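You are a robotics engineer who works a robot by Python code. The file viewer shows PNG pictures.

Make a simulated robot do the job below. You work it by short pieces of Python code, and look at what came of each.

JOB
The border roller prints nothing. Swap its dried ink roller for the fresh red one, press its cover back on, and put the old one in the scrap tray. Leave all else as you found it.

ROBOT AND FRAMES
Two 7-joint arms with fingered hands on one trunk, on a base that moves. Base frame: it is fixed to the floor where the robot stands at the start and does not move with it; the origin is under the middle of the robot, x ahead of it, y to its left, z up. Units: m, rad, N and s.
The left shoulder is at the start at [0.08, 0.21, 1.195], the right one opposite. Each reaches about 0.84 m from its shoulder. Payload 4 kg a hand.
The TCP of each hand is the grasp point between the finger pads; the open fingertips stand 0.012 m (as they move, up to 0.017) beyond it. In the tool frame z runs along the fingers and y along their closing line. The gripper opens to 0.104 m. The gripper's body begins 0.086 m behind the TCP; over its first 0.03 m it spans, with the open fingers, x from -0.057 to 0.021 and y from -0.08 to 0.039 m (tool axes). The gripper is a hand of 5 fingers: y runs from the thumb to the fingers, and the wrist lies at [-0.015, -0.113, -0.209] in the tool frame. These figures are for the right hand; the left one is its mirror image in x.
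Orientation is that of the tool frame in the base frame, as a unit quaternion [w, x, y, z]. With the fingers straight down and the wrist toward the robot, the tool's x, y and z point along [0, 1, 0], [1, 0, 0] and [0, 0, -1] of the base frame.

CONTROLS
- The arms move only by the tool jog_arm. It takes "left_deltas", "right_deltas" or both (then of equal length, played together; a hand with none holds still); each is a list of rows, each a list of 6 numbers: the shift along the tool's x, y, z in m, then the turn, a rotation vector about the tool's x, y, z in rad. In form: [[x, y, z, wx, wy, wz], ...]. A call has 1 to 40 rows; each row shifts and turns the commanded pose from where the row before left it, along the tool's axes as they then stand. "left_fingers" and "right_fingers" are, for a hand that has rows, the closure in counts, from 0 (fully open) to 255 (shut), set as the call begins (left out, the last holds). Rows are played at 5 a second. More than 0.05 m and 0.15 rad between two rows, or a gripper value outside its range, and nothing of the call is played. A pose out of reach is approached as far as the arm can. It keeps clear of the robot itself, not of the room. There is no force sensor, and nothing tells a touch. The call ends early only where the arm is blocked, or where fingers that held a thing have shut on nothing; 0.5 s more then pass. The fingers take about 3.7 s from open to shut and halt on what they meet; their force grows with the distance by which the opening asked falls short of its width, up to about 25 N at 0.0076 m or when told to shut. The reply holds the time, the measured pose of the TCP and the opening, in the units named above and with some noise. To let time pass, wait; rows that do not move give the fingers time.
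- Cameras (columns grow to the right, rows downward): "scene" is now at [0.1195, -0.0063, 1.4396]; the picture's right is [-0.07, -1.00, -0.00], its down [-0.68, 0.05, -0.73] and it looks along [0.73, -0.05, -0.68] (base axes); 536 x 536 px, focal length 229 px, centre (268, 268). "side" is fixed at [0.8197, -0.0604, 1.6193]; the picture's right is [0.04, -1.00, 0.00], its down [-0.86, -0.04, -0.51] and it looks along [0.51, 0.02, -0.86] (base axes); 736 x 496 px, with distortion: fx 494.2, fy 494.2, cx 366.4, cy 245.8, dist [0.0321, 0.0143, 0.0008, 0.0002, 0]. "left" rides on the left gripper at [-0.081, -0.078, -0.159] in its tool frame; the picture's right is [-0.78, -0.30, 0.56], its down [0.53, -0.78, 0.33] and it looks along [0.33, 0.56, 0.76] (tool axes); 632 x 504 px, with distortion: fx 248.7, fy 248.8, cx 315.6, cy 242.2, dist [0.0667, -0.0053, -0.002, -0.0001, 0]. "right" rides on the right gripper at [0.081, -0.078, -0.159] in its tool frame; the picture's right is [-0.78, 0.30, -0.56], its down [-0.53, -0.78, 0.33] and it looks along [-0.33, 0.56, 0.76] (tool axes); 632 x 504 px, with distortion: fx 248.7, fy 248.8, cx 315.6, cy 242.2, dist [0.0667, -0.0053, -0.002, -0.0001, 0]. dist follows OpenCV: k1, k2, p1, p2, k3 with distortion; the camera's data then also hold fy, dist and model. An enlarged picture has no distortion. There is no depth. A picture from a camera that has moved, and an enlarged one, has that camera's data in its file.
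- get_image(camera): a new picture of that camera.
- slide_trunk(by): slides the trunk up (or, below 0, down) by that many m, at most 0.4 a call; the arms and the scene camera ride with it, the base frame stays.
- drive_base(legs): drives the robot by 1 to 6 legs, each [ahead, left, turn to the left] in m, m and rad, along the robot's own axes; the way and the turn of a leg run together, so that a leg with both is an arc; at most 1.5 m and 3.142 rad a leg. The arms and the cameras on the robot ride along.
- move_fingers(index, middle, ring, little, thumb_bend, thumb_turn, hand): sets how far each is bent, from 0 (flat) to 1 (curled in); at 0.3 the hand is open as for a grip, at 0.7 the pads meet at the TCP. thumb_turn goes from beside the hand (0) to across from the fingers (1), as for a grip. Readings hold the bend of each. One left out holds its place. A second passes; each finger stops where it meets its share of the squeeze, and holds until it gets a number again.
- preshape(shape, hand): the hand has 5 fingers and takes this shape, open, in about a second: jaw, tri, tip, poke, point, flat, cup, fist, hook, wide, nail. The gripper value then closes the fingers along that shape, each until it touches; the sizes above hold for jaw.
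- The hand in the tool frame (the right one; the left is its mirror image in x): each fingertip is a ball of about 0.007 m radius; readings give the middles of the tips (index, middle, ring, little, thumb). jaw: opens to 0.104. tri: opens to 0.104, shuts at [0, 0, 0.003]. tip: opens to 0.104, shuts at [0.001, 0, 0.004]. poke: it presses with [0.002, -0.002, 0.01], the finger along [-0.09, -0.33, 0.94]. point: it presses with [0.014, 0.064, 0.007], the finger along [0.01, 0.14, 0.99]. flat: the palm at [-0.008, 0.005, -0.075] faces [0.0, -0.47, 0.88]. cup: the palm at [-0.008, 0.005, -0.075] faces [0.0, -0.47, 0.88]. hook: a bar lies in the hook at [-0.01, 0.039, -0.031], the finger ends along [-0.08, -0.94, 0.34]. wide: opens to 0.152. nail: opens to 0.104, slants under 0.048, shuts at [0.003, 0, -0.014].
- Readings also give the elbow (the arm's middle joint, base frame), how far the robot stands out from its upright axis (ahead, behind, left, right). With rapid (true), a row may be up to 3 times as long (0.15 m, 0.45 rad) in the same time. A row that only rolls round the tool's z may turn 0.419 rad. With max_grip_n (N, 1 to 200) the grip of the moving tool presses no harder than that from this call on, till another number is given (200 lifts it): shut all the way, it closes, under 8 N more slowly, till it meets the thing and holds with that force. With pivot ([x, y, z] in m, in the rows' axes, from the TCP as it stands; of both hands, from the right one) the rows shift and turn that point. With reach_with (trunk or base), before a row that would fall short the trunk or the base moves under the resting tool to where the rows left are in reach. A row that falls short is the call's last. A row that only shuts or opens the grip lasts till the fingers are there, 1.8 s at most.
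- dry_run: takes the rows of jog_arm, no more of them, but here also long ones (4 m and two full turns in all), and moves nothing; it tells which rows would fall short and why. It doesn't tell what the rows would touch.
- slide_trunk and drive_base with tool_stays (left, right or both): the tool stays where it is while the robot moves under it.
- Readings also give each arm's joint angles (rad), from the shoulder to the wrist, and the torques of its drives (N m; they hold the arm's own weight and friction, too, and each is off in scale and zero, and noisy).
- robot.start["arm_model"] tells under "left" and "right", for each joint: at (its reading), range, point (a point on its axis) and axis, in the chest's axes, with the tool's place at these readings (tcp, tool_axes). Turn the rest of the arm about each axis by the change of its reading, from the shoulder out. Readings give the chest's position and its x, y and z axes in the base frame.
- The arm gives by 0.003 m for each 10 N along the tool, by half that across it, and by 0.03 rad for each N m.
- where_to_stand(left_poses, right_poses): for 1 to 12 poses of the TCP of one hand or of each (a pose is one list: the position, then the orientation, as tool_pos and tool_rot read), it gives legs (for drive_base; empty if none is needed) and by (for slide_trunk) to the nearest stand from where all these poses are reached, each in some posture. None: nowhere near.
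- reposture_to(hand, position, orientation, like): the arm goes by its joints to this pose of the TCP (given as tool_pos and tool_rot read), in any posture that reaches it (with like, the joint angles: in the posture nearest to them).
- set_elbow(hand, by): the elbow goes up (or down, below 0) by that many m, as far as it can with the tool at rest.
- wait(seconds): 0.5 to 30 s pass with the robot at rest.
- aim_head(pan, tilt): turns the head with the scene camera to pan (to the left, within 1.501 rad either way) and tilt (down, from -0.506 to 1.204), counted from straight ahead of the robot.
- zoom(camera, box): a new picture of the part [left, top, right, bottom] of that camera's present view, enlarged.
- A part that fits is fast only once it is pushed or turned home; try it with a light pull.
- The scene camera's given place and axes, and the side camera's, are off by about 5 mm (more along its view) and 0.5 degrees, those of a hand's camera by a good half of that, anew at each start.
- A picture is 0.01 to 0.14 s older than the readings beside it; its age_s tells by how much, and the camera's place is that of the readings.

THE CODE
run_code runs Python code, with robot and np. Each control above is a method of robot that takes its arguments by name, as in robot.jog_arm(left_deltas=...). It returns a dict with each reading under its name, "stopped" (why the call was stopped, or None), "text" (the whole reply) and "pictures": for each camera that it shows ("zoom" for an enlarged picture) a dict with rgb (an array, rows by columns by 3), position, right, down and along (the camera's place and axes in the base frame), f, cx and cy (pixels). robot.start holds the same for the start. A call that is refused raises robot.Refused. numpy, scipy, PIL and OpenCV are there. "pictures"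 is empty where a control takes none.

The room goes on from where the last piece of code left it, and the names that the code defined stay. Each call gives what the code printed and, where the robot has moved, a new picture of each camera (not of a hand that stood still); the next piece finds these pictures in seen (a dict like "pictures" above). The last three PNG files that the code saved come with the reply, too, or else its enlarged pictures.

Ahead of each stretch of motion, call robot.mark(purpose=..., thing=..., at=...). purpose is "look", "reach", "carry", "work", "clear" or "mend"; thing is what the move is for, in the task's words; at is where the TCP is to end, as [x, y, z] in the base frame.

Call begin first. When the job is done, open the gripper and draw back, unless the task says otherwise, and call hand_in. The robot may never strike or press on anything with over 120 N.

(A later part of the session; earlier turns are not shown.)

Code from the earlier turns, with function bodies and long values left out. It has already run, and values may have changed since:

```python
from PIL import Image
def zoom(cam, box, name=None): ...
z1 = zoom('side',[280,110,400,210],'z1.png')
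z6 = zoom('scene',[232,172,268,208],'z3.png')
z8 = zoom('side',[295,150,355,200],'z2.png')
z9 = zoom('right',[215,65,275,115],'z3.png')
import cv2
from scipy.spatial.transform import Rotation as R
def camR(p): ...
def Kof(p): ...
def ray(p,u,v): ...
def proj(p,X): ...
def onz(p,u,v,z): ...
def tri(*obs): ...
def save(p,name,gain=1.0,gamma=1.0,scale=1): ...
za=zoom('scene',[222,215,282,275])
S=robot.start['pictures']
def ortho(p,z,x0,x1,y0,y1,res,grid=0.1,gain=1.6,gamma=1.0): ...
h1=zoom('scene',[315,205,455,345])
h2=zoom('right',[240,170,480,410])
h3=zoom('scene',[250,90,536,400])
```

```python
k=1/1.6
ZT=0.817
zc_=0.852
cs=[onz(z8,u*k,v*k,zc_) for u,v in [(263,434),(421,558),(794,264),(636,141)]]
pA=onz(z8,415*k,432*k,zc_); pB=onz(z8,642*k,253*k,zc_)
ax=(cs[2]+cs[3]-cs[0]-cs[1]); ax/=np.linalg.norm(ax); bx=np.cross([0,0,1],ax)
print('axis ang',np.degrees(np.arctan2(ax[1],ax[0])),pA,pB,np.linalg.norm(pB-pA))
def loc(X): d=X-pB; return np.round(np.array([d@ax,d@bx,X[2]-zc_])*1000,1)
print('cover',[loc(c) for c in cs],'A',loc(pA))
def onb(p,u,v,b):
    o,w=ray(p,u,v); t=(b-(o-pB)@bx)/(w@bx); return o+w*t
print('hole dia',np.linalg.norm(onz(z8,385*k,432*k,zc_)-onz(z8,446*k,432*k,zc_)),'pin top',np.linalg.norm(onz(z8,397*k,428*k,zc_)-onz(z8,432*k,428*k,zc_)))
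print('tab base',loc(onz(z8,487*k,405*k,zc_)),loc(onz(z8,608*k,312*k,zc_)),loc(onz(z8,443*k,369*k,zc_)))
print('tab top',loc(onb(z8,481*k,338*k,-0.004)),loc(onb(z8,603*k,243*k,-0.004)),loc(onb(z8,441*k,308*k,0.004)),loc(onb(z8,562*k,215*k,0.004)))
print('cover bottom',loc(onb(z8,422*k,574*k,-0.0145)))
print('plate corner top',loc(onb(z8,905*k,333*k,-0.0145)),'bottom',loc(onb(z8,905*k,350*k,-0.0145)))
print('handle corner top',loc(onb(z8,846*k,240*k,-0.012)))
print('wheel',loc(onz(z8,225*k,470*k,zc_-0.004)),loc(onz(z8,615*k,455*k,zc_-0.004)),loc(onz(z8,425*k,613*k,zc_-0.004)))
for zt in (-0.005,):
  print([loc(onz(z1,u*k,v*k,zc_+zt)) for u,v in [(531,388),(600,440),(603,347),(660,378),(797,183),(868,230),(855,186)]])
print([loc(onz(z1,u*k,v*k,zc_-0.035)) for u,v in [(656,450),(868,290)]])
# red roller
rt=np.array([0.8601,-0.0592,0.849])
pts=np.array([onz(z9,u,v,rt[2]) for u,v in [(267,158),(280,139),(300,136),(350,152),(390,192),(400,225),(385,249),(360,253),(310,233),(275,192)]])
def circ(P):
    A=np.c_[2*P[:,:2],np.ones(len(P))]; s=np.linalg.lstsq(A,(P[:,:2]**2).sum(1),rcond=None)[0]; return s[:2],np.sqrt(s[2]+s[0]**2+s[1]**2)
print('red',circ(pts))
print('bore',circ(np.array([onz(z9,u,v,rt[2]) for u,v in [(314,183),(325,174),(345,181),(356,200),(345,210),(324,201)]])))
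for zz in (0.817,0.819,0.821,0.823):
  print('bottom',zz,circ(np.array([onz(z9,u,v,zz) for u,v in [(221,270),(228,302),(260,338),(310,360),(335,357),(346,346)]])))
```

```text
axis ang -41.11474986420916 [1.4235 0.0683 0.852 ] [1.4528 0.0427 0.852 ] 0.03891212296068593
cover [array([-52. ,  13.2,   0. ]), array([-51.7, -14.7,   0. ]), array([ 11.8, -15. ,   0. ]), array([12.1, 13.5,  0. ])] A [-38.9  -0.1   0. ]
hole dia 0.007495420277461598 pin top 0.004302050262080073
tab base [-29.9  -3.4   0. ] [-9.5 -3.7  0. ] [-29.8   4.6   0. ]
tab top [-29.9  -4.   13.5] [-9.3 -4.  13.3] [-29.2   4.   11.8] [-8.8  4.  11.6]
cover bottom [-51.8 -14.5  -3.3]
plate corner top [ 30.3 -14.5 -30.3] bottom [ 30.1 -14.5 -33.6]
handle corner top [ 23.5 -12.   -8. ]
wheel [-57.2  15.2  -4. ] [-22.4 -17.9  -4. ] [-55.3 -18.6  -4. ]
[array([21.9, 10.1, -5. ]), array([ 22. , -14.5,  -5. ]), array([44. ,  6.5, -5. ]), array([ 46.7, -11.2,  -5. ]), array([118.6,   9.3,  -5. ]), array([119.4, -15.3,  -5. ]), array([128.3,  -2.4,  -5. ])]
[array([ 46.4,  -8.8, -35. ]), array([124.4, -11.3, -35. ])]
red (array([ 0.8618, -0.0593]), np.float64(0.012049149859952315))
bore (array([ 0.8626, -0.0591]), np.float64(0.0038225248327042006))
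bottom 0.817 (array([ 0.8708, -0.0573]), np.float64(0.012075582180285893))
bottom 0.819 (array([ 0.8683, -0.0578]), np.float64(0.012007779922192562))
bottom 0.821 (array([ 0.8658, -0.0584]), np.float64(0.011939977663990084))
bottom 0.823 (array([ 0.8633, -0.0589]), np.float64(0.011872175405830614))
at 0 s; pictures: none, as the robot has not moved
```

```python
AM=robot.start['arm_model']
def rotv(a,t):
    a=np.asarray(a,float); a=a/np.linalg.norm(a); K=np.array([[0,-a[2],a[1]],[a[2],0,-a[0]],[-a[1],a[0],0]]); return np.eye(3)+np.sin(t)*K+(1-np.cos(t))*K@K
def fk(hand,q,chest=None):
    m=AM[hand]; Rr=np.eye(3); t=np.zeros(3); pts=[]; axs=[]
    if chest is not None: t=np.array(chest[0],float); Rr=np.array(chest[1],float)
    for i in range(7):
        p=np.array(m['point'][i]); a=np.array(m['axis'][i])
        pts.append(Rr@p+t); axs.append(Rr@a)
        Ri=rotv(a,q[i]-m['at'][i]); t=t+Rr@(p-Ri@p); Rr=Rr@Ri
    return Rr@np.array(m['tcp'])+t, Rr@np.array(m['tool_axes']).T, np.array(pts), np.array(axs)
# table frame: d into the table, l to the left, origin at the front right corner
O=np.array([1.3779,-0.4632,0]); TH=np.radians(58.5)
RT=rotv([0,0,1],TH)
def T2B(p): return O+RT@np.array(p,float)
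def B2T(p): return RT.T@(np.array(p,float)-O)
def down(head,pitch=0,lean=0):
    h=np.radians(head); M=np.array([[-np.sin(h),np.cos(h),0],[np.cos(h),np.sin(h),0],[0,0,-1.]]).T
    return M@rotv([1,0,0],np.radians(pitch))@rotv([0,1,0],np.radians(lean))
def quat(M): q=R.from_matrix(M).as_quat(); return [q[3],q[0],q[1],q[2]]
def qmat(q): return R.from_quat([q[1],q[2],q[3],q[0]]).as_matrix()
for n,p in dict(pinB=pB,hend=pB+ax*0.131,grip=pB+ax*0.07,cardTL=[1.055,-0.0486,1.08],cardTR=[1.4183,-0.2652,1.079],cardBL=[0.9777,-0.1774,.818],stand=[1.0733,-0.0122,.818],red=rt,tray=[1.018,0.0615,.84],ipTR=[1.2145,0.2128,1.08],ipBR=[1.1356,0.0865,.82],purple1=[0.9436,-0.0489,.82],purple2=[0.8967,0.0544,.82],purple3=onz(za,297,375,.82),far=[1.6913,0.0417,.817],start=[0,0,0],stamp=[1.3131,0.0676,.86]).items(): print(n,B2T(p))
sc=S['scene']
for n,(u,v,z) in dict(edge1=(190,391,.817),edge2=(260,294,.817),yel=(227,313,.82),yel2=(215,309,.82),redpad=(204,303,.825),frame=(178,290,.82)).items(): print(n,B2T(onz(sc,u,v,z)))
for n,(u,v) in dict(leg=(203,524),wall=(310,548),wall2=(232,520),mat1=(371,576),mat2=(336,712),mat3=(655,683),doorR=(650,678)).items(): print(n,B2T(onz(h3,u/1.5,v/1.5,0)))
print('door handle',[B2T(tri((h3,a/1.5,b/1.5),(S['right'],c,d))[0]) for a,b,c,d in [(492,250,515,189),(532,160,585,162)]])
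print('base',tri((sc,247,469),(S['left'],541,424)), tri((sc,290,466),(S['right'],56,420)))
g=pB+ax*0.07; g[2]=0.832
print(robot.where_to_stand(right_poses=[list(g)+quat(down(48.9))])['text'])
```

```text
pinB [0.4705 0.2004 0.852 ]
hend [0.4487 0.0713 0.852 ]
grip [0.4588 0.1314 0.852 ]
cardTL [0.1848 0.4919 1.08  ]
cardTR [0.1899 0.069  1.079 ]
cardBL [0.0346 0.4906 0.818 ]
stand [0.2254 0.4954 0.818 ]
red [0.0739 0.6526 0.849 ]
tray [0.2593 0.581  0.84  ]
ipTR [0.491  0.4925 1.08  ]
ipBR [0.3421 0.4938 0.82  ]
purple1 [0.1263 0.5868 0.82  ]
purple2 [0.1899 0.6807 0.82  ]
purple3 [0.122  0.6807 0.82  ]
far [ 0.5942 -0.0034  0.817 ]
start [-0.325   1.4169  0.    ]
stamp [0.4187 0.3326 0.86  ]
edge1 [0.0069 1.2124 0.817 ]
edge2 [0.0063 0.8481 0.817 ]
yel [0.0613 0.9723 0.82  ]
yel2 [0.1063 0.9774 0.82  ]
redpad [0.1518 0.9771 0.825 ]
frame [0.2768 0.9708 0.82  ]
leg [0.0499 0.0505 0.    ]
wall [-0.2781 -0.01    0.    ]
wall2 [-0.0269 -0.0089  0.    ]
mat1 [-0.4635  0.0122  0.    ]
mat2 [-0.4588  0.4738  0.    ]
mat3 [-1.1625  0.0222  0.    ]
doorR [-1.153  0.012  0.   ]
door handle [array([-0.4082, -0.0535,  0.9513]), array([-0.4186, -0.109 ,  1.1003])]
base (array([0.2585, 0.0915, 0.1597]), [0.0186, 0.0186]) (array([ 0.2585, -0.1101,  0.152 ]), [0.0, 0.0])
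legs: [[0.9, -0.225, 0.0], [0.0, 0.0, 0.524]]
by: 0.0
at 0 s; pictures: scene, side
```

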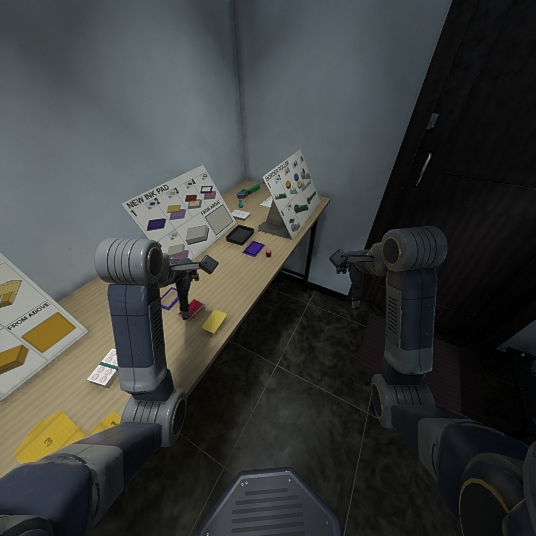

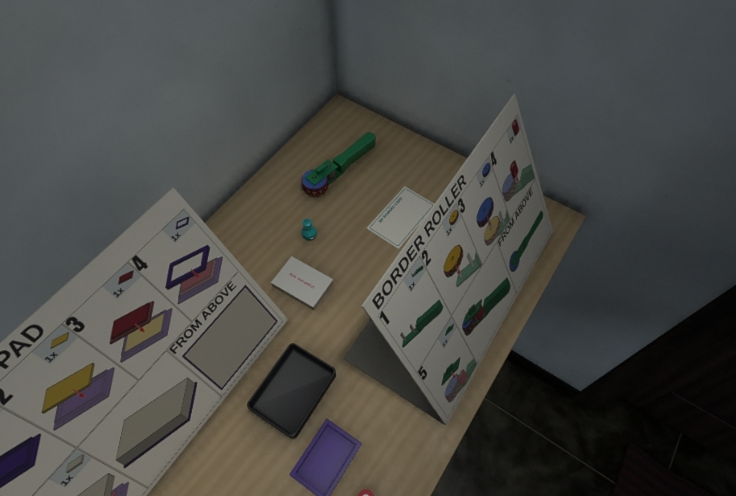

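```python
def chestT(d,l,h,z): return (np.array([d,l,z]),rotv([0,0,1],np.radians(h)))
def ik(hand,P,M,chest,q0,n=60,bias=None,lim=0.0):
    q=np.array(q0,float); rg=np.array(AM[hand]['range'])
    for it in range(n):
        p,Mq,pts,axs=fk(hand,q,chest)
        e=np.r_[P-p,R.from_matrix(M@Mq.T).as_rotvec()*0.3]
        if np.linalg.norm(e)<2e-5 and bias is None: break
        J=np.vstack([np.cross(axs,p-pts).T,axs.T*0.3]); free=np.ones(7,bool)
        for _ in range(3):
            Jf=J*free; Ji=Jf.T@np.linalg.inv(Jf@Jf.T+1e-4*np.eye(6)); dq=Ji@e
            if bias is not None and it<n-12: dq+=(np.diag(free*1.)-Ji@Jf)@(0.3*(np.array(bias)-q))
            hit=((q<=rg[:,0]+lim+1e-6)&(dq<0))|((q>=rg[:,1]-lim-1e-6)&(dq>0))
            if not (hit&free).any(): break
            free&=~hit
        s=np.abs(dq).max(); 
        if s>0.3: dq*=0.3/s
        q=np.clip(q+dq,rg[:,0]+lim,rg[:,1]-lim)
    return q,np.linalg.norm(e)
def quad(a,b,c,n=22,m=16):
    a,b,c=map(np.array,(a,b,c)); s,t=np.meshgrid(np.linspace(0,1,n),np.linspace(0,1,m)); return a+s.reshape(-1,1)*(b-a)+t.reshape(-1,1)*(c-a)
CARD=np.vstack([quad([0.035,0.065,.817],[0.035,0.495,.817],[0.188,0.065,1.082]),quad([0.228,0.065,.817],[0.228,0.495,.817],[0.188,0.065,1.082])])
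CARD2=quad([0.342,0.492,.817],[0.342,0.92,.817],[0.492,0.492,1.082])
def segd(Pts,a,b):
    ab=b-a; t=np.clip((Pts-a)@ab/(ab@ab+1e-12),0,1); return np.linalg.norm(Pts-a-t[:,None]*ab,axis=1).min()
def caps(hand,q,chest):
    p,M,pts,axs=fk(hand,q,chest); s=1 if hand=='right' else -1
    T=lambda v:p+M@(np.array(v)*[s,1,1])
    f0=pts[4]+axs[4]*((pts[3]-pts[4])@axs[4])
    return dict(up=(pts[1],pts[3],0.05),el=(pts[3]-0.02*axs[3],pts[3]+0.02*axs[3],0.05),fore=(f0,pts[5],0.043),wr=(pts[5]-0.02*axs[5],pts[5]+0.02*axs[5],0.045),palm=(T([-0.015,-0.113,-0.209]),T([-0.017,0,-0.07]),0.042),cam=(T([0.0,-0.09,-0.18]),T([0.085,-0.083,-0.166]),0.025))
def clear(hand,q,chest):
    c=caps(hand,q,chest); out={}
    out['card']=min((round(segd(CARD,a,b)-r,3),k) for k,(a,b,r) in c.items())
    out['card2']=min((round(segd(CARD2,a,b)-r,3),k) for k,(a,b,r) in c.items())
    out['wall']=min((round(min(a[1],b[1])-r+0.01,3),k) for k,(a,b,r) in c.items())
    out['tab']=min((round(min(a[2],b[2])-r-0.817,3),k) for k,(a,b,r) in c.items() if k!='palm')
    return {k:(float(v[0]),v[1]) for k,v in out.items()}
def swivel(hand,P,M,chest,q0,step=0.15,N=40):
    q,e=ik(hand,P,M,chest,q0,150)
    if e>1e-3: return []
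    rg=np.array(AM[hand]['range']); res=[q]
    for sg in (1,-1):
        qq=q.copy(); prev=None; L=[]
        for i in range(N):
            p,Mq,pts,axs=fk(hand,qq,chest); J=np.vstack([np.cross(axs,p-pts).T,axs.T*0.3]); nv=np.linalg.svd(J)[2][-1]
            if prev is None: nv*=sg*np.sign(nv[2])
            elif nv@prev<0: nv=-nv
            prev=nv; qn=qq+step*nv
            if (qn<rg[:,0]).any() or (qn>rg[:,1]).any(): break
            qq,e=ik(hand,P,M,chest,qn,20); L.append(qq)
        res=res+L if sg==1 else L[::-1]+res
    return res
G=B2T(pB+ax*0.07); G[2]=0.833; HG=48.9-58.5
qR0=np.array(AM['right']['at']); qL0=np.array(AM['left']['at'])
for st in [(-0.22,0.48,35,1.36),(-0.22,0.48,35,1.40),(-0.22,0.48,35,1.43),(-0.18,0.48,35,1.43),(-0.18,0.48,35,1.46),(-0.20,0.42,30,1.46)]:
    ch=chestT(*st); sw=swivel('right',G,down(HG),ch,[1.0,0.7,0,0.8,0,-0.8,0])
    print(st,len(sw))
    for q in sw[::5]: print('   ',np.round(q,2),np.round(fk('right',q,ch)[2][3],3),clear('right',q,ch)['card'],clear('right',q,ch)['wall'])
```

```text
(-0.22, 0.48, 35, 1.36) 45
    [ 1.4   1.24 -2.53  0.76  1.55 -0.06  0.62] [0.16  0.14  1.279] (0.052, 'fore') (0.083, 'palm')
    [ 1.56  1.07 -2.01  0.76  1.21 -0.29  0.36] [0.104 0.125 1.223] (0.021, 'fore') (0.081, 'wr')
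    [ 1.61  0.84 -1.47  0.76  0.91 -0.49  0.07] [0.068 0.155 1.159] (-0.011, 'fore') (0.081, 'wr')
    [ 1.49  0.66 -0.88  0.76  0.64 -0.63 -0.19] [0.062 0.209 1.116] (-0.03, 'fore') (0.082, 'wr')
    [ 1.25  0.57 -0.27  0.76  0.41 -0.71 -0.43] [0.077 0.262 1.097] (-0.038, 'fore') (0.083, 'palm')
    [ 0.97  0.58  0.35  0.76  0.19 -0.76 -0.64] [0.104 0.307 1.099] (-0.032, 'fore') (0.083, 'palm')
    [ 0.74  0.68  0.96  0.76 -0.06 -0.77 -0.89] [0.144 0.346 1.12 ] (-0.013, 'fore') (0.083, 'palm')
    [ 0.65  0.87  1.54  0.76 -0.36 -0.72 -1.18] [0.194 0.363 1.168] (0.021, 'el') (0.083, 'palm')
    [ 0.72  1.09  2.08  0.76 -0.68 -0.61 -1.5 ] [0.235 0.341 1.232] (0.065, 'fore') (0.083, 'palm')
(-0.22, 0.48, 35, 1.4) 50
    [ 1.34  1.1  -2.52  0.55  2.75 -0.07 -0.61] [0.161 0.161 1.279] (0.053, 'fore') (0.083, 'palm')
    [ 1.38  1.07 -2.38  0.55  2.16 -0.1  -0.17] [0.149 0.155 1.27 ] (0.047, 'fore') (0.082, 'wr')
    [ 1.45  0.99 -2.04  0.55  1.57 -0.2   0.04] [0.121 0.151 1.242] (0.032, 'fore') (0.081, 'wr')
    [ 1.49  0.83 -1.5   0.55  1.13 -0.35 -0.08] [0.089 0.17  1.197] (0.01, 'fore') (0.081, 'wr')
    [ 1.41  0.69 -0.9   0.55  0.79 -0.48 -0.3 ] [0.079 0.212 1.161] (-0.005, 'fore') (0.083, 'palm')
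    [ 1.23  0.62 -0.28  0.55  0.5  -0.56 -0.52] [0.089 0.257 1.145] (-0.01, 'fore') (0.083, 'palm')
    [ 1.01  0.62  0.35  0.55  0.23 -0.6  -0.73] [0.113 0.297 1.146] (-0.004, 'fore') (0.083, 'palm')
    [ 0.83  0.7   0.97  0.55 -0.05 -0.61 -0.97] [0.148 0.328 1.165] (0.013, 'fore') (0.083, 'palm')
    [ 0.77  0.85  1.56  0.55 -0.38 -0.58 -1.23] [0.189 0.337 1.203] (0.04, 'fore') (0.083, 'palm')
    [ 0.83  1.01  2.13  0.55 -0.74 -0.49 -1.51] [0.221 0.314 1.25 ] (0.064, 'fore') (0.083, 'palm')
(-0.22, 0.48, 35, 1.43) 45
    [ 1.29  0.95 -2.33  0.32  2.8  -0.15 -0.83] [0.151 0.184 1.268] (0.047, 'fore') (0.083, 'palm')
    [ 1.33  0.9  -2.01  0.32  2.19 -0.19 -0.56] [0.134 0.181 1.252] (0.04, 'fore') (0.083, 'palm')
    [ 1.35  0.83 -1.56  0.32  1.62 -0.26 -0.44] [0.114 0.189 1.228] (0.029, 'fore') (0.083, 'palm')
    [ 1.31  0.75 -1.    0.32  1.14 -0.34 -0.5 ] [0.103 0.213 1.203] (0.02, 'fore') (0.083, 'palm')
    [ 1.21  0.69 -0.4   0.32  0.74 -0.41 -0.64] [0.106 0.246 1.188] (0.016, 'fore') (0.083, 'palm')
    [ 1.08  0.69  0.22  0.32  0.37 -0.45 -0.81] [0.122 0.277 1.186] (0.019, 'fore') (0.083, 'palm')
    [ 0.97  0.73  0.84  0.32  0.01 -0.47 -1.  ] [0.147 0.3   1.198] (0.029, 'fore') (0.083, 'palm')
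    [ 0.91  0.81  1.44  0.32 -0.37 -0.45 -1.2 ] [0.176 0.307 1.223] (0.043, 'fore') (0.083, 'palm')
    [ 0.93  0.91  2.02  0.32 -0.79 -0.4  -1.39] [0.198 0.293 1.253] (0.056, 'fore') (0.083, 'palm')
(-0.18, 0.48, 35, 1.43) 54
    [ 1.45  1.02 -2.43  0.61  2.81 -0.   -0.85] [0.169 0.147 1.286] (0.059, 'fore') (0.083, 'palm')
    [ 1.46  1.02 -2.42  0.61  2.28 -0.   -0.33] [0.168 0.147 1.286] (0.058, 'fore') (0.083, 'palm')
    [ 1.46  1.01 -2.39  0.61  1.73 -0.01  0.18] [0.165 0.146 1.283] (0.057, 'fore') (0.081, 'wr')
    [ 1.57  0.88 -1.96  0.61  1.32 -0.17  0.1 ] [0.124 0.148 1.246] (0.036, 'fore') (0.081, 'wr')
    [ 1.6   0.7  -1.39  0.61  1.01 -0.34 -0.19] [0.092 0.182 1.199] (0.014, 'fore') (0.082, 'wr')
    [ 1.48  0.56 -0.79  0.61  0.74 -0.46 -0.45] [0.089 0.23  1.169] (0.002, 'fore') (0.083, 'palm')
    [ 1.24  0.5  -0.16  0.61  0.51 -0.54 -0.67] [0.105 0.275 1.158] (0.001, 'fore') (0.083, 'palm')
    [ 0.99  0.52  0.47  0.61  0.29 -0.59 -0.89] [0.132 0.311 1.162] (0.01, 'fore') (0.083, 'palm')
    [ 0.8   0.62  1.09  0.61  0.04 -0.61 -1.14] [0.172 0.338 1.182] (0.03, 'fore') (0.083, 'palm')
    [ 0.75  0.79  1.68  0.61 -0.26 -0.59 -1.44] [0.219 0.342 1.222] (0.06, 'fore') (0.083, 'palm')
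    [ 0.84  0.97  2.23  0.61 -0.59 -0.51 -1.77] [0.254 0.309 1.27 ] (0.081, 'fore') (0.083, 'palm')
(-0.18, 0.48, 35, 1.46) 45
    [ 1.4   0.87 -2.22  0.38  2.85 -0.1  -1.09] [0.16  0.173 1.276] (0.055, 'fore') (0.083, 'palm')
    [ 1.43  0.83 -1.99  0.38  2.24 -0.12 -0.73] [0.145 0.174 1.264] (0.048, 'fore') (0.083, 'palm')
    [ 1.45  0.75 -1.59  0.38  1.65 -0.2  -0.55] [0.125 0.186 1.242] (0.038, 'fore') (0.083, 'palm')
    [ 1.41  0.66 -1.03  0.38  1.19 -0.3  -0.61] [0.113 0.215 1.216] (0.029, 'fore') (0.083, 'palm')
    [ 1.29  0.59 -0.42  0.38  0.82 -0.38 -0.77] [0.117 0.251 1.201] (0.025, 'fore') (0.083, 'palm')
    [ 1.12  0.58  0.21  0.38  0.5  -0.44 -0.96] [0.135 0.284 1.199] (0.029, 'fore') (0.083, 'palm')
    [ 0.98  0.63  0.83  0.38  0.18 -0.47 -1.16] [0.164 0.307 1.21 ] (0.04, 'fore') (0.083, 'palm')
    [ 0.91  0.72  1.44  0.38 -0.16 -0.47 -1.39] [0.198 0.314 1.234] (0.056, 'fore') (0.083, 'palm')
    [ 0.93  0.84  2.03  0.38 -0.54 -0.43 -1.64] [0.226 0.297 1.266] (0.071, 'fore') (0.083, 'palm')
(-0.2, 0.42, 30, 1.46) 54
    [ 1.06  0.93 -2.56  0.43 -0.22 -0.04  2.51] [0.182 0.14  1.295] (0.063, 'fore') (0.083, 'palm')
    [ 1.08  0.92 -2.46  0.43  0.25 -0.04  1.93] [0.175 0.135 1.29 ] (0.06, 'fore') (0.083, 'palm')
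    [ 1.11  0.89 -2.32  0.43  0.68 -0.06  1.34] [0.165 0.13  1.283] (0.056, 'fore') (0.083, 'palm')
    [ 1.17  0.83 -2.01  0.43  0.93 -0.12  0.73] [0.142 0.126 1.265] (0.047, 'fore') (0.083, 'palm')
    [ 1.2   0.71 -1.46  0.43  0.83 -0.21  0.26] [0.111 0.14  1.232] (0.03, 'fore') (0.081, 'wr')
    [ 1.12  0.61 -0.85  0.43  0.62 -0.29 -0.09] [0.096 0.175 1.206] (0.02, 'fore') (0.081, 'wr')
    [ 0.96  0.55 -0.22  0.43  0.41 -0.34 -0.38] [0.098 0.214 1.195] (0.017, 'fore') (0.083, 'palm')
    [ 0.76  0.56  0.41  0.43  0.2  -0.37 -0.65] [0.114 0.251 1.197] (0.021, 'fore') (0.083, 'palm')
    [ 0.62  0.63  1.04  0.43 -0.04 -0.38 -0.95] [0.142 0.278 1.213] (0.033, 'fore') (0.083, 'palm')
    [ 0.58  0.75  1.64  0.43 -0.3  -0.36 -1.28] [0.179 0.286 1.243] (0.051, 'fore') (0.083, 'palm')
    [ 0.64  0.87  2.22  0.43 -0.57 -0.31 -1.64] [0.21  0.265 1.278] (0.067, 'fore') (0.083, 'palm')
at 0 s; pictures: none, as the robot has not moved
```

```python
from scipy.spatial.transform import Slerp
def sim(hand,q,chest,poses,n=12,show=True):
    q=np.array(q,float)
    for P,M in poses:
        p0,M0,_,_=fk(hand,q,chest); sl=Slerp([0,1],R.from_matrix([M0,M])); worst={}
        for s in np.linspace(0,1,n+1)[1:]:
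            q,e=ik(hand,p0+(np.array(P)-p0)*s,sl(s).as_matrix(),chest,q,30)
            for k_,v in clear(hand,q,chest).items(): worst[k_]=min(worst.get(k_,(9,'')),v)
        if show: print(' ',hand,np.round(P,3),'err %.4f'%e,np.round(q,2),'elb',np.round(fk(hand,q,chest)[2][3],2),worst)
    return q
G=B2T(pB+ax*0.075); G[2]=0.835
for st in [(-0.20,0.42,22,1.455),(-0.21,0.42,22,1.455),(-0.19,0.42,22,1.455)]:
  for pit in (0,6):
    ch=chestT(*st); print(st,pit, (down(HG,-pit)@[-0.015,-0.113,-0.209]))
    q=sim('right',qR0,ch,[(G+[0,0,0.25],down(HG,-pit)),(G+[0,0,0.06],down(HG,-pit)),(G,down(HG,-pit))])
ch=chestT(-0.2,0.42,22,1.455)
q=sim('right',qR0,ch,[(G+[0,0,0.25],down(HG)),(G,down(HG)),(G+[0,0,0.3],down(HG)),([0.28,0.55,1.15],down(90))])
for z in (1.25,1.33):
    ch=chestT(-0.27,0.98,-30,z); print('work',z)
    PB=np.array([0.119,0.813,0.835]); AX=np.array([0.866,-0.5,0])
    q2=sim('right',q,ch,[(PB+AX*0.075,down(60)),(PB,down(60)),([0.259,0.605,0.84],down(0)),([0.074,0.653,0.84],down(20)),(PB,down(50))])
    sim('left',qL0,ch,[(PB-AX*0.02+[0,0,0.03],down(-120))],24)
```

```text
(-0.2, 0.42, 22, 1.455) 0 [-0.1139  0.0041  0.209 ]
  right [0.458 0.126 1.085] err 0.0000 [ 0.71  0.52 -0.03  1.35  0.1  -1.23 -0.13] elb [0.08 0.21 1.19] {'card': (0.092, 'el'), 'card2': (0.264, 'palm'), 'wall': (0.076, 'wr'), 'tab': (0.312, 'el')}
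  right [0.458 0.126 0.895] err 0.0000 [ 0.7   0.48 -0.03  0.76  0.15 -0.61 -0.22] elb [0.07 0.22 1.18] {'card': (0.03, 'fore'), 'card2': (0.254, 'cam'), 'wall': (0.076, 'wr'), 'tab': (0.219, 'cam')}
  right [0.458 0.126 0.835] err 0.0000 [ 0.7   0.6  -0.04  0.37  0.26 -0.34 -0.33] elb [0.1  0.21 1.2 ] {'card': (0.017, 'fore'), 'card2': (0.247, 'cam'), 'wall': (0.077, 'wr'), 'tab': (0.159, 'cam')}
(-0.2, 0.42, 22, 1.455) 6 [-0.1348  0.0076  0.196 ]
  right [0.458 0.126 1.085] err 0.0000 [ 0.71  0.44 -0.02  1.42  0.11 -1.12 -0.15] elb [0.05 0.22 1.18] {'card': (0.092, 'el'), 'card2': (0.265, 'palm'), 'wall': (0.079, 'palm'), 'tab': (0.305, 'el')}
  right [0.458 0.126 0.895] err 0.0000 [ 0.71  0.41 -0.03  0.82  0.21 -0.49 -0.28] elb [0.05 0.22 1.17] {'card': (0.013, 'fore'), 'card2': (0.254, 'cam'), 'wall': (0.079, 'palm'), 'tab': (0.209, 'cam')}
  right [0.458 0.126 0.835] err 0.0000 [ 0.73  0.53 -0.09  0.43  0.44 -0.23 -0.47] elb [0.08 0.21 1.19] {'card': (-0.005, 'fore'), 'card2': (0.246, 'cam'), 'wall': (0.079, 'palm'), 'tab': (0.149, 'cam')}
(-0.21, 0.42, 22, 1.455) 0 [-0.1139  0.0041  0.209 ]
  right [0.458 0.126 1.085] err 0.0000 [ 0.7   0.55 -0.03  1.31  0.09 -1.22 -0.12] elb [0.07 0.21 1.19] {'card': (0.098, 'el'), 'card2': (0.267, 'palm'), 'wall': (0.076, 'wr'), 'tab': (0.314, 'el')}
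  right [0.458 0.126 0.895] err 0.0000 [ 0.7   0.52 -0.03  0.7   0.15 -0.59 -0.21] elb [0.07 0.21 1.19] {'card': (0.032, 'fore'), 'card2': (0.254, 'cam'), 'wall': (0.076, 'wr'), 'tab': (0.219, 'cam')}
  right [0.458 0.126 0.835] err 0.0000 [ 0.69  0.66 -0.03  0.26  0.28 -0.3  -0.35] elb [0.1  0.2  1.21] {'card': (0.021, 'fore'), 'card2': (0.247, 'cam'), 'wall': (0.077, 'wr'), 'tab': (0.159, 'cam')}
(-0.21, 0.42, 22, 1.455) 6 [-0.1348  0.0076  0.196 ]
  right [0.458 0.126 1.085] err 0.0000 [ 0.7   0.47 -0.02  1.38  0.11 -1.11 -0.14] elb [0.05 0.22 1.18] {'card': (0.098, 'el'), 'card2': (0.268, 'palm'), 'wall': (0.079, 'palm'), 'tab': (0.308, 'el')}
  right [0.458 0.126 0.895] err 0.0000 [ 0.71  0.45 -0.03  0.76  0.21 -0.48 -0.27] elb [0.05 0.22 1.18] {'card': (0.014, 'fore'), 'card2': (0.254, 'cam'), 'wall': (0.079, 'palm'), 'tab': (0.209, 'cam')}
  right [0.458 0.126 0.835] err 0.0000 [ 0.72  0.58 -0.1   0.35  0.49 -0.2  -0.5 ] elb [0.08 0.2  1.19] {'card': (-0.001, 'fore'), 'card2': (0.246, 'cam'), 'wall': (0.079, 'palm'), 'tab': (0.149, 'cam')}
(-0.19, 0.42, 22, 1.455) 0 [-0.1139  0.0041  0.209 ]
  right [0.458 0.126 1.085] err 0.0000 [ 0.71  0.49 -0.03  1.39  0.1  -1.25 -0.14] elb [0.08 0.21 1.18] {'card': (0.087, 'el'), 'card2': (0.261, 'palm'), 'wall': (0.076, 'wr'), 'tab': (0.31, 'el')}
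  right [0.458 0.126 0.895] err 0.0000 [ 0.71  0.44 -0.03  0.82  0.15 -0.63 -0.23] elb [0.07 0.22 1.18] {'card': (0.028, 'fore'), 'card2': (0.254, 'cam'), 'wall': (0.077, 'wr'), 'tab': (0.219, 'cam')}
  right [0.458 0.126 0.835] err 0.0000 [ 0.71  0.55 -0.04  0.45  0.25 -0.37 -0.33] elb [0.09 0.21 1.19] {'card': (0.013, 'fore'), 'card2': (0.247, 'cam'), 'wall': (0.077, 'wr'), 'tab': (0.159, 'cam')}
(-0.19, 0.42, 22, 1.455) 6 [-0.1348  0.0076  0.196 ]
  right [0.458 0.126 1.085] err 0.0000 [ 0.72  0.41 -0.02  1.46  0.12 -1.13 -0.16] elb [0.06 0.22 1.17] {'card': (0.087, 'el'), 'card2': (0.262, 'palm'), 'wall': (0.079, 'palm'), 'tab': (0.303, 'el')}
  right [0.458 0.126 0.895] err 0.0000 [ 0.72  0.38 -0.03  0.86  0.22 -0.51 -0.29] elb [0.05 0.22 1.17] {'card': (0.011, 'fore'), 'card2': (0.254, 'cam'), 'wall': (0.079, 'palm'), 'tab': (0.209, 'cam')}
  right [0.458 0.126 0.835] err 0.0000 [ 0.74  0.48 -0.08  0.5   0.42 -0.26 -0.46] elb [0.07 0.21 1.18] {'card': (-0.008, 'fore'), 'card2': (0.246, 'cam'), 'wall': (0.079, 'palm'), 'tab': (0.149, 'cam')}
  right [0.458 0.126 1.085] err 0.0000 [ 0.71  0.52 -0.03  1.35  0.1  -1.23 -0.13] elb [0.08 0.21 1.19] {'card': (0.092, 'el'), 'card2': (0.264, 'palm'), 'wall': (0.076, 'wr'), 'tab': (0.312, 'el')}
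  right [0.458 0.126 0.835] err 0.0000 [ 0.7   0.6  -0.04  0.37  0.26 -0.34 -0.33] elb [0.1  0.21 1.2 ] {'card': (0.017, 'fore'), 'card2': (0.247, 'cam'), 'wall': (0.076, 'wr'), 'tab': (0.159, 'cam')}
  right [0.458 0.126 1.135] err 0.0000 [ 0.71  0.59 -0.04  1.43  0.1  -1.38 -0.11] elb [0.09 0.21 1.2 ] {'card': (0.019, 'fore'), 'card2': (0.25, 'cam'), 'wall': (0.076, 'wr'), 'tab': (0.184, 'cam')}
  right [0.28 0.55 1.15] err 0.0000 [ 0.2   0.59 -0.43  1.54  0.76 -1.63 -0.75] elb [0.1  0.27 1.2 ] {'card': (0.092, 'el'), 'card2': (0.168, 'palm'), 'wall': (0.095, 'wr'), 'tab': (0.304, 'el')}
work 1.25
  right [0.184 0.776 0.835] err 0.0000 [-0.05  0.67 -0.52  1.03  0.89 -1.34 -1.13] elb [-0.16  0.67  1.01] {'card': (0.102, 'wr'), 'card2': (0.126, 'palm'), 'wall': (0.552, 'wr'), 'tab': (0.119, 'el')}
  right [0.119 0.813 0.835] err 0.0000 [ 0.01  0.44 -0.57  1.37  0.78 -1.4  -1.01] elb [-0.22  0.69  0.97] {'card': (0.118, 'wr'), 'card2': (0.131, 'palm'), 'wall': (0.615, 'el'), 'tab': (0.1, 'el')}
  right [0.259 0.605 0.84 ] err 0.0000 [ 0.    0.75 -0.36  0.89  0.42 -0.98 -0.29] elb [-0.15  0.66  1.02] {'card': (0.034, 'wr'), 'card2': (0.076, 'palm'), 'wall': (0.536, 'wr'), 'tab': (0.102, 'el')}
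  right [0.074 0.653 0.84 ] err 0.0000 [ 0.32  0.21 -0.38  1.64  0.54 -1.37 -0.78] elb [-0.28  0.72  0.95] {'card': (0.039, 'wr'), 'card2': (0.089, 'palm'), 'wall': (0.537, 'wr'), 'tab': (0.084, 'el')}
  right [0.119 0.813 0.835] err 0.0000 [ 0.02  0.38 -0.58  1.45  0.68 -1.33 -0.84] elb [-0.23  0.7   0.97] {'card': (0.11, 'palm'), 'card2': (0.186, 'palm'), 'wall': (0.557, 'wr'), 'tab': (0.085, 'el')}
  left [0.102 0.823 0.865] err 0.0000 [-0.03  0.28 -0.13  1.62  0.68 -1.74 -1.23] elb [-0.04  1.09  0.96] {'card': (0.278, 'palm'), 'card2': (0.204, 'palm'), 'wall': (0.783, 'palm'), 'tab': (0.089, 'el')}
work 1.33
  right [0.184 0.776 0.835] err 0.0000 [-0.1   0.65 -0.51  0.78  0.94 -1.14 -1.31] elb [-0.16  0.68  1.08] {'card': (0.108, 'wr'), 'card2': (0.126, 'palm'), 'wall': (0.552, 'wr'), 'tab': (0.159, 'cam')}
  right [0.119 0.813 0.835] err 0.0000 [-0.02  0.4  -0.56  1.15  0.8  -1.2  -1.18] elb [-0.23  0.7   1.05] {'card': (0.119, 'wr'), 'card2': (0.131, 'palm'), 'wall': (0.622, 'wr'), 'tab': (0.159, 'cam')}
  right [0.259 0.605 0.84 ] err 0.0000 [-0.04  0.75 -0.36  0.61  0.5  -0.73 -0.4 ] elb [-0.14  0.67  1.1 ] {'card': (0.035, 'wr'), 'card2': (0.076, 'palm'), 'wall': (0.537, 'wr'), 'tab': (0.159, 'cam')}
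  right [0.074 0.653 0.84 ] err 0.0000 [ 0.32  0.15 -0.38  1.42  0.56 -1.14 -0.93] elb [-0.3   0.73  1.03] {'card': (0.04, 'wr'), 'card2': (0.089, 'palm'), 'wall': (0.537, 'wr'), 'tab': (0.163, 'el')}
  right [0.119 0.813 0.835] err 0.0000 [ 0.01  0.33 -0.59  1.23  0.71 -1.12 -1.  ] elb [-0.24  0.71  1.04] {'card': (0.11, 'palm'), 'card2': (0.186, 'palm'), 'wall': (0.558, 'wr'), 'tab': (0.159, 'cam')}
  left [0.102 0.823 0.865] err 0.0000 [-0.03  0.21 -0.13  1.43  0.67 -1.53 -1.4 ] elb [-0.06  1.1   1.03] {'card': (0.278, 'palm'), 'card2': (0.213, 'palm'), 'wall': (0.783, 'palm'), 'tab': (0.165, 'el')}
at 0 s; pictures: none, as the robot has not moved
```

```python
ST=dict(robot.start)
def upd(r,show=True):
    ST.update(r)
    if show: info(r)
    return r
def baseT():
    x,y,h=ST['robot x, y, heading']; p=B2T([x,y,0]); return np.array([p[0],p[1],np.degrees(h-TH)])
def poseT(hand,s=None):
    s=s or ST; return B2T(s[hand+'_tool_pos']),RT.T@qmat(s[hand+'_tool_rot'])
def chestNow(): return (B2T(ST['chest position']),RT.T@np.array(ST['chest axes']).T)
def hpl(M):
    h=np.degrees(np.arctan2(M[1,1],M[0,1])); return np.r_[h,np.degrees(R.from_matrix(down(h).T@M).as_rotvec()[:2])]
def info(r):
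    print('t',r['t'],'stopped',r['stopped'],'base',baseT(),'chest z',ST['chest position'][2])
    for h in ('left','right'):
        P,M=poseT(h); print(' ',h,P,np.round(hpl(M),2),'w',ST[h+'_gripper_width'],'q',np.round(ST[h+'_joint angles'],2),'tq',np.round(ST[h+'_joint torques'],2))
def leg(a,b):
    dth=np.radians(b[2]-a[2]); c=rotv([0,0,1],-np.radians(a[2])-dth/2)[:2,:2]@(np.array(b[:2])-np.array(a[:2]))
    if abs(dth)>1e-6: c=c*(dth/2)/np.sin(dth/2)
    return [float(c[0]),float(c[1]),float(dth)]
def mark(purpose,thing,P): robot.mark(purpose=purpose,thing=thing,at=[float(x) for x in T2B(P)])
mark('reach','border roller',G)
upd(robot.slide_trunk(by=0.26))
lg=leg(baseT(),[-0.26,0.85,-22]); print(lg)
r=upd(robot.drive_base(legs=[lg])); print(r['text'])
```

```text
t 3.7 stopped None base [ -0.3232   1.4145 -58.3854] chest z 1.4556
  left [0.0716 1.0772 1.2763] [-58.5    0.16  -0.  ] w 0.1037 q [-0.08  0.7  -0.04  1.95 -0.05 -2.01  0.08] tq [ 0.05 14.5   0.42  4.84 -0.08  0.76 -0.01]
  right [-0.261   0.8664  1.273 ] [-58.5    0.08   0.08] w 0.1038 q [ 0.31  0.71 -0.23  1.93  0.22 -1.96  0.07] tq [ 0.49 10.5   0.85  3.86  0.02  0.68  0.18]
[0.41956861171836957, -0.39705009927920304, 0.6350451769779303]
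t 7.6 stopped None base [ -0.2504   0.8558 -22.8047] chest z 1.4549
  left [0.2666 0.8068 1.2783] [-23.01   0.21   0.15] w 0.1037 q [-0.08  0.71 -0.04  1.95 -0.05 -2.01  0.08] tq [-0.09 13.15  0.16  5.14 -0.15  0.78 -0.03]
  right [0.1203 0.4434 1.2731] [-23.01   0.15   0.05] w 0.1038 q [ 0.31  0.71 -0.23  1.93  0.22 -1.97  0.07] tq [0.61 9.73 0.75 4.09 0.03 0.64 0.18]
t: 7.6
left_tool_pos: [0.8293, 0.1857, 1.2783]
left_tool_rot: [-0.002, 0.458, 0.889, -0.001]
left_gripper_width: 0.1037
left_shape: jaw
left_bend: [0.3, 0.3, 0.3, 0.3, 0.3, 0.97]
left_fingertips: [[-0.0063, 0.0585, 0.0029], [0.0106, 0.0592, 0.0036], [0.0291, 0.0601, -0.0005], [0.042, 0.0577, -0.0193], [0.0, -0.0586, 0.0025]]
left_joint angles: [-0.08, 0.707, -0.042, 1.95, -0.051, -2.014, 0.084]
left_joint torques: [-0.09, 13.15, 0.16, 5.14, -0.15, 0.78, -0.03]
left_elbow: [0.616, 0.0763, 1.2165]
right_tool_pos: [1.0627, -0.129, 1.2731]
right_tool_rot: [-0.001, 0.458, 0.889, -0.001]
right_gripper_width: 0.1038
right_shape: jaw
right_bend: [0.3, 0.3, 0.3, 0.3, 0.3, 0.97]
right_fingertips: [[0.0061, 0.0584, 0.0028], [-0.011, 0.0592, 0.0037], [-0.0273, 0.059, 0.0007], [-0.0425, 0.0575, -0.019], [-0.0003, -0.0595, 0.0019]]
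right_joint angles: [0.312, 0.714, -0.23, 1.93, 0.22, -1.969, 0.07]
right_joint torques: [0.61, 9.73, 0.75, 4.09, 0.03, 0.64, 0.18]
right_elbow: [0.8802, -0.3075, 1.2167]
trunk travel left (down, up): [-0.83, 0.01]
robot x, y, heading: [0.5174, -0.2296, 0.623]
stands out: [0.579, 0.27, 0.279, 0.325]
chest position: [0.5217, -0.2304, 1.4549]
chest axes: [[0.8137, 0.5813, -0.0033], [-0.5813, 0.8137, 0.0007], [0.0031, 0.0013, 1.0]]
head pan, tilt: [-0.068, 0.744]
at 8 s; pictures: scene, right, left, side
```

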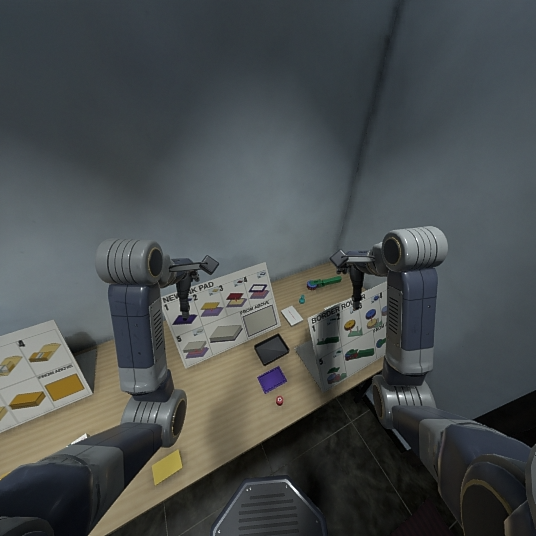

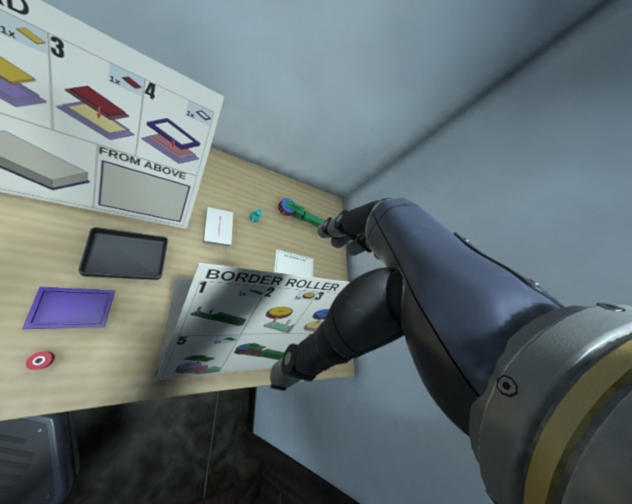

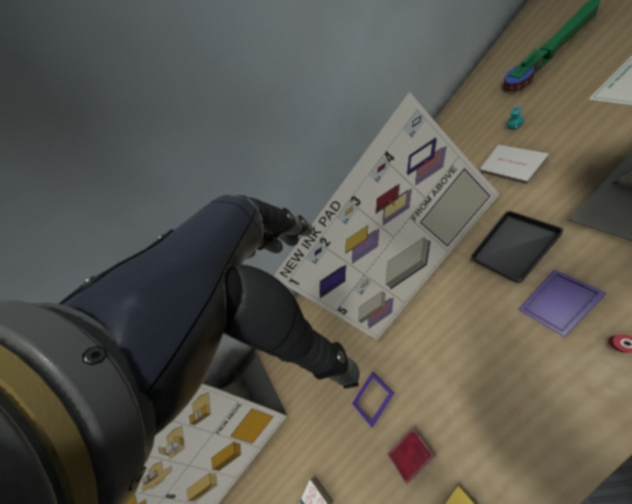

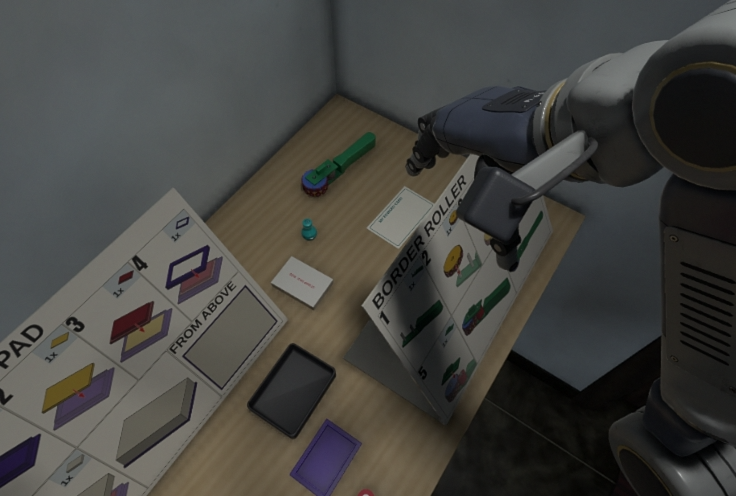

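```python
SZ=dict(scene=(536,536),side=(736,496),left=(632,504),right=(632,504))
def toT(p):
    q=dict(p); q['position']=B2T(p['position'])
    for k_ in ('right','down','along'): q[k_]=RT.T@np.array(p[k_],float)
    return q
def getim(cam):
    r=robot.get_image(camera=cam); return toT(r['pictures'][cam]),r
def zoomat(cam,X,rad,base=None):
    if base is None: base=getim(cam)[0]
    W,H=SZ[cam]; X=np.array(X,float); c=camR(base)@(X-base['position'])
    if c[2]<0.02 or abs(c[0]/c[2])>1.4 or abs(c[1]/c[2])>1.4: return None
    u,v=proj(base,X)[0]
    if not(0<u<W and 0<v<H): return None
    h=max(rad*base['f']/c[2]*np.linalg.norm(c)/c[2],H/12.); h=min(h,H/2); w=h*W/H
    u=np.clip(u,w,W-w); v=np.clip(v,h,H-h)
    r=robot.zoom(camera=cam,box=[int(round(u-w)),int(round(v-h)),int(round(u+w)),int(round(v+h))])
    p=toT(r['pictures']['zoom']); p['cam']=cam; p['t']=ST['t']; return p
LM=dict(red=B2T([0.8626,-0.0591,0.843]),pad=B2T(onz(S['side'],303,280,0.832)),cover=B2T((pA+pB)/2),reward=B2T(onz(S['side'],392,212,0.817)),ipc=None,brc=None)
def onplane(p,u,v,P0,n):
    o,w=ray(p,u,v); return o+w*((np.array(P0)-o)@n)/(w@n)
nC=np.array([-0.866,0,0.5]); sideT=toT(S['side'])
LM['ipc']=onplane(sideT,205,318,[0.342,0.49,0.82],nC); LM['brc']=onplane(sideT,410,258,[0.0346,0.49,0.818],nC)
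DB=[]
def collect(cams=('scene','left','right')):
    for cam in cams:
        b,r=getim(cam)
        for n,X in LM.items():
            p=zoomat(cam,X,0.05,b)
            if p is not None: p['lm']=n; DB.append(p)
collect(('side','scene','left','right'))
print(LM); print([(i,p['cam'],p['lm']) for i,p in enumerate(DB)])
b,r=getim('right'); print(r.keys()); 
for i in range(3): b,r=getim('right'); print(b['position'],b['along'],r.get('right_tool_pos'))
def sheet(ps,name,cols=4,w=300,gain=1.5,gamma=0.8):
    ims=[cv2.resize(p['rgb'] if isinstance(p,dict) else p,(w,w),interpolation=cv2.INTER_AREA) for p in ps]
    while len(ims)%cols: ims.append(np.zeros((w,w,3),np.uint8))
    save(np.vstack([np.hstack(ims[i:i+cols]) for i in range(0,len(ims),cols)]),name,gain,gamma)
sheet(DB,'z1.png',6,220)
save(zoom('side',[390,0,736,300]),'z2.png',1.6,0.7,1.3)
```

```text
{'red': array([0.0753, 0.6505, 0.843 ]), 'pad': array([0.3651, 0.4229, 0.832 ]), 'cover': array([0.4738, 0.2196, 0.852 ]), 'reward': array([0.3174, 0.2023, 0.817 ]), 'ipc': array([0.4069, 0.5869, 0.9323]), 'brc': array([0.1777, 0.3997, 1.0658])}
[(0, 'side', 'pad'), (1, 'side', 'cover'), (2, 'side', 'reward'), (3, 'side', 'ipc'), (4, 'side', 'brc'), (5, 'scene', 'red'), (6, 'scene', 'pad'), (7, 'scene', 'cover'), (8, 'scene', 'reward'), (9, 'scene', 'ipc'), (10, 'scene', 'brc'), (11, 'left', 'red'), (12, 'left', 'pad'), (13, 'left', 'cover'), (14, 'left', 'reward'), (15, 'left', 'ipc'), (16, 'right', 'red'), (17, 'right', 'pad'), (18, 'right', 'cover'), (19, 'right', 'reward'), (20, 'right', 'ipc'), (21, 'right', 'brc')]
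dict_keys(['stopped', 'text', 'taken', 'pictures'])
[0.0785 0.5464 1.4329] [ 0.3809 -0.5239 -0.7618] None
[0.0785 0.5464 1.4329] [ 0.3809 -0.5239 -0.7618] None
[0.0785 0.5464 1.4329] [ 0.3809 -0.5239 -0.7618] None
at 8 s; pictures: z1.png, z2.png
```

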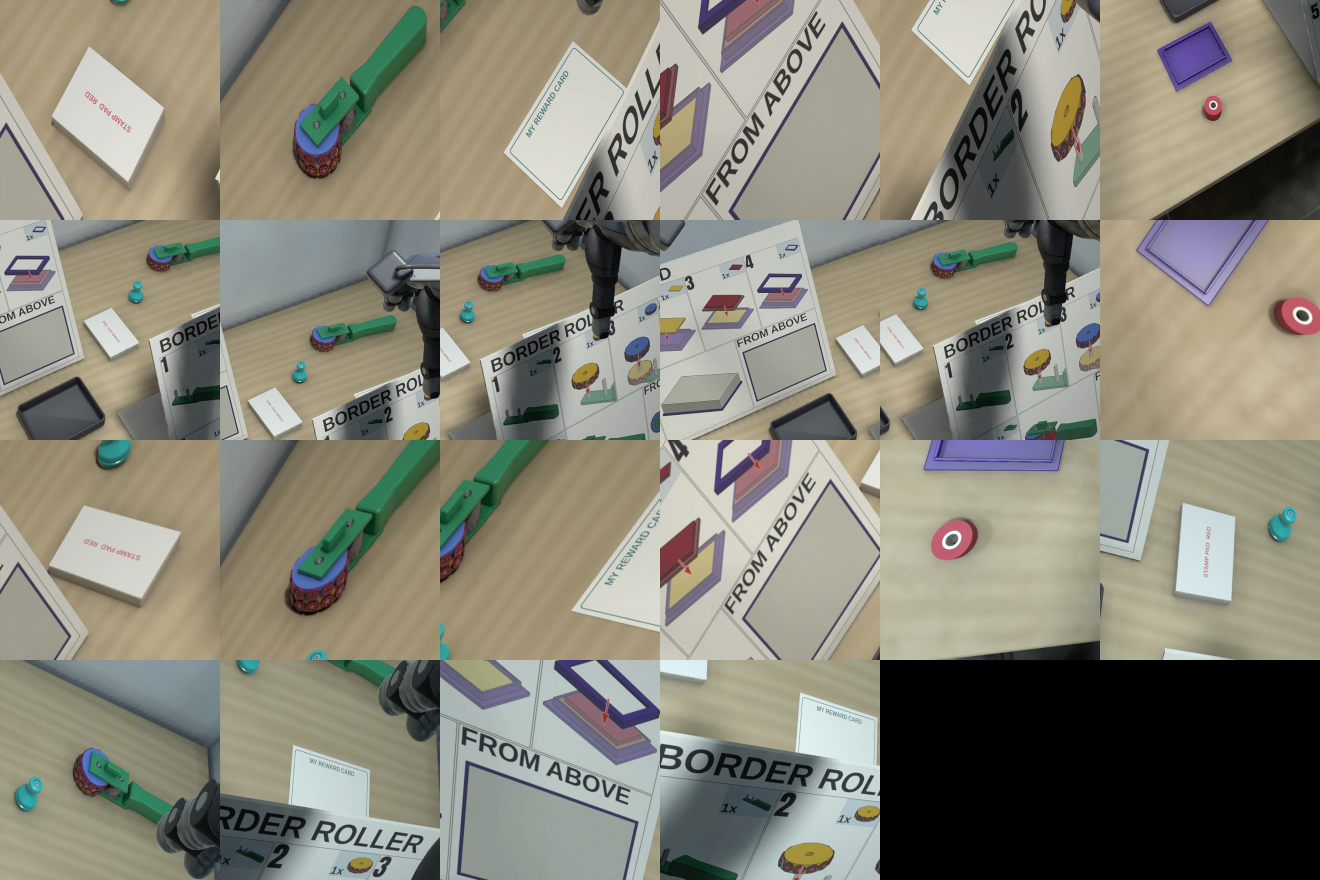

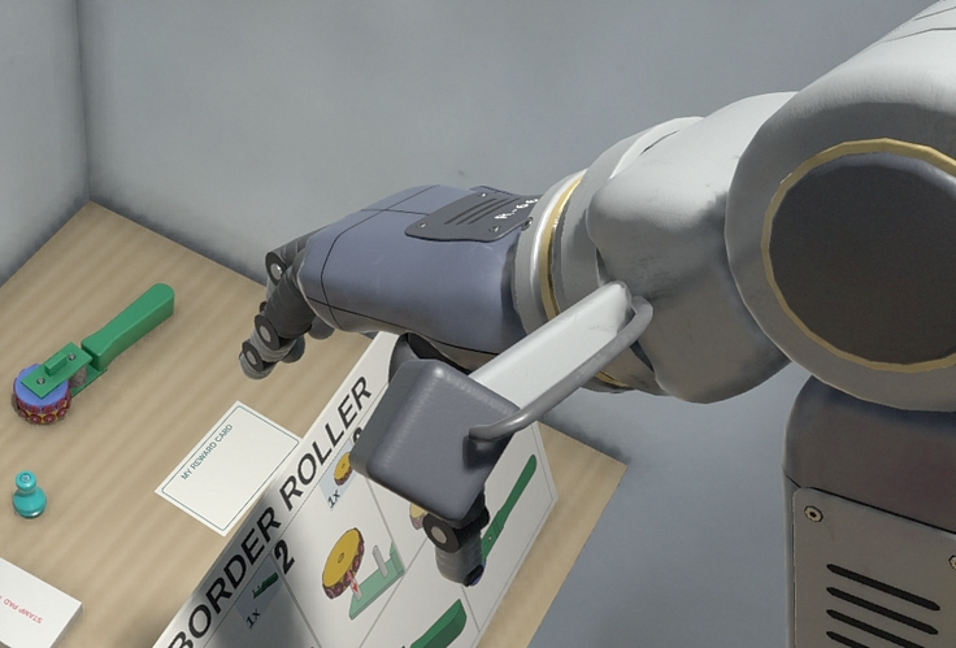

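```python
lg=leg(baseT(),[-0.205,0.42,22]); print(lg)
r=upd(robot.drive_base(legs=[lg])); print(r['stands out'])
n0=len(DB); collect(); print([(i,p['cam'],p['lm']) for i,p in enumerate(DB)][n0:])
sheet(DB[n0:],'z1.png',6,220)
```

```text
[0.049750194502078855, -0.44671820159406284, 0.7819900478554351]
t 10.6 stopped None base [-0.2067  0.4376 22.1152] chest z 1.455
  left [0.1908 0.7737 1.2786] [22.1  0.   0. ] w 0.1037 q [-0.08  0.71 -0.04  1.95 -0.05 -2.01  0.08] tq [-0.64 14.52  0.11  4.01 -0.03  0.91  0.  ]
  right [0.346  0.4118 1.2735] [22.1  0.   0. ] w 0.1038 q [ 0.31  0.71 -0.23  1.93  0.22 -1.97  0.07] tq [ 0.65  9.7   0.84  3.4  -0.02  0.88  0.15]
[0.578, 0.27, 0.281, 0.323]
[(22, 'scene', 'red'), (23, 'scene', 'pad'), (24, 'scene', 'cover'), (25, 'scene', 'reward'), (26, 'scene', 'ipc'), (27, 'scene', 'brc'), (28, 'left', 'red'), (29, 'left', 'ipc'), (30, 'right', 'pad'), (31, 'right', 'cover'), (32, 'right', 'reward'), (33, 'right', 'ipc'), (34, 'right', 'brc')]
at 11 s; pictures: scene, right, left, side, z1.png
```

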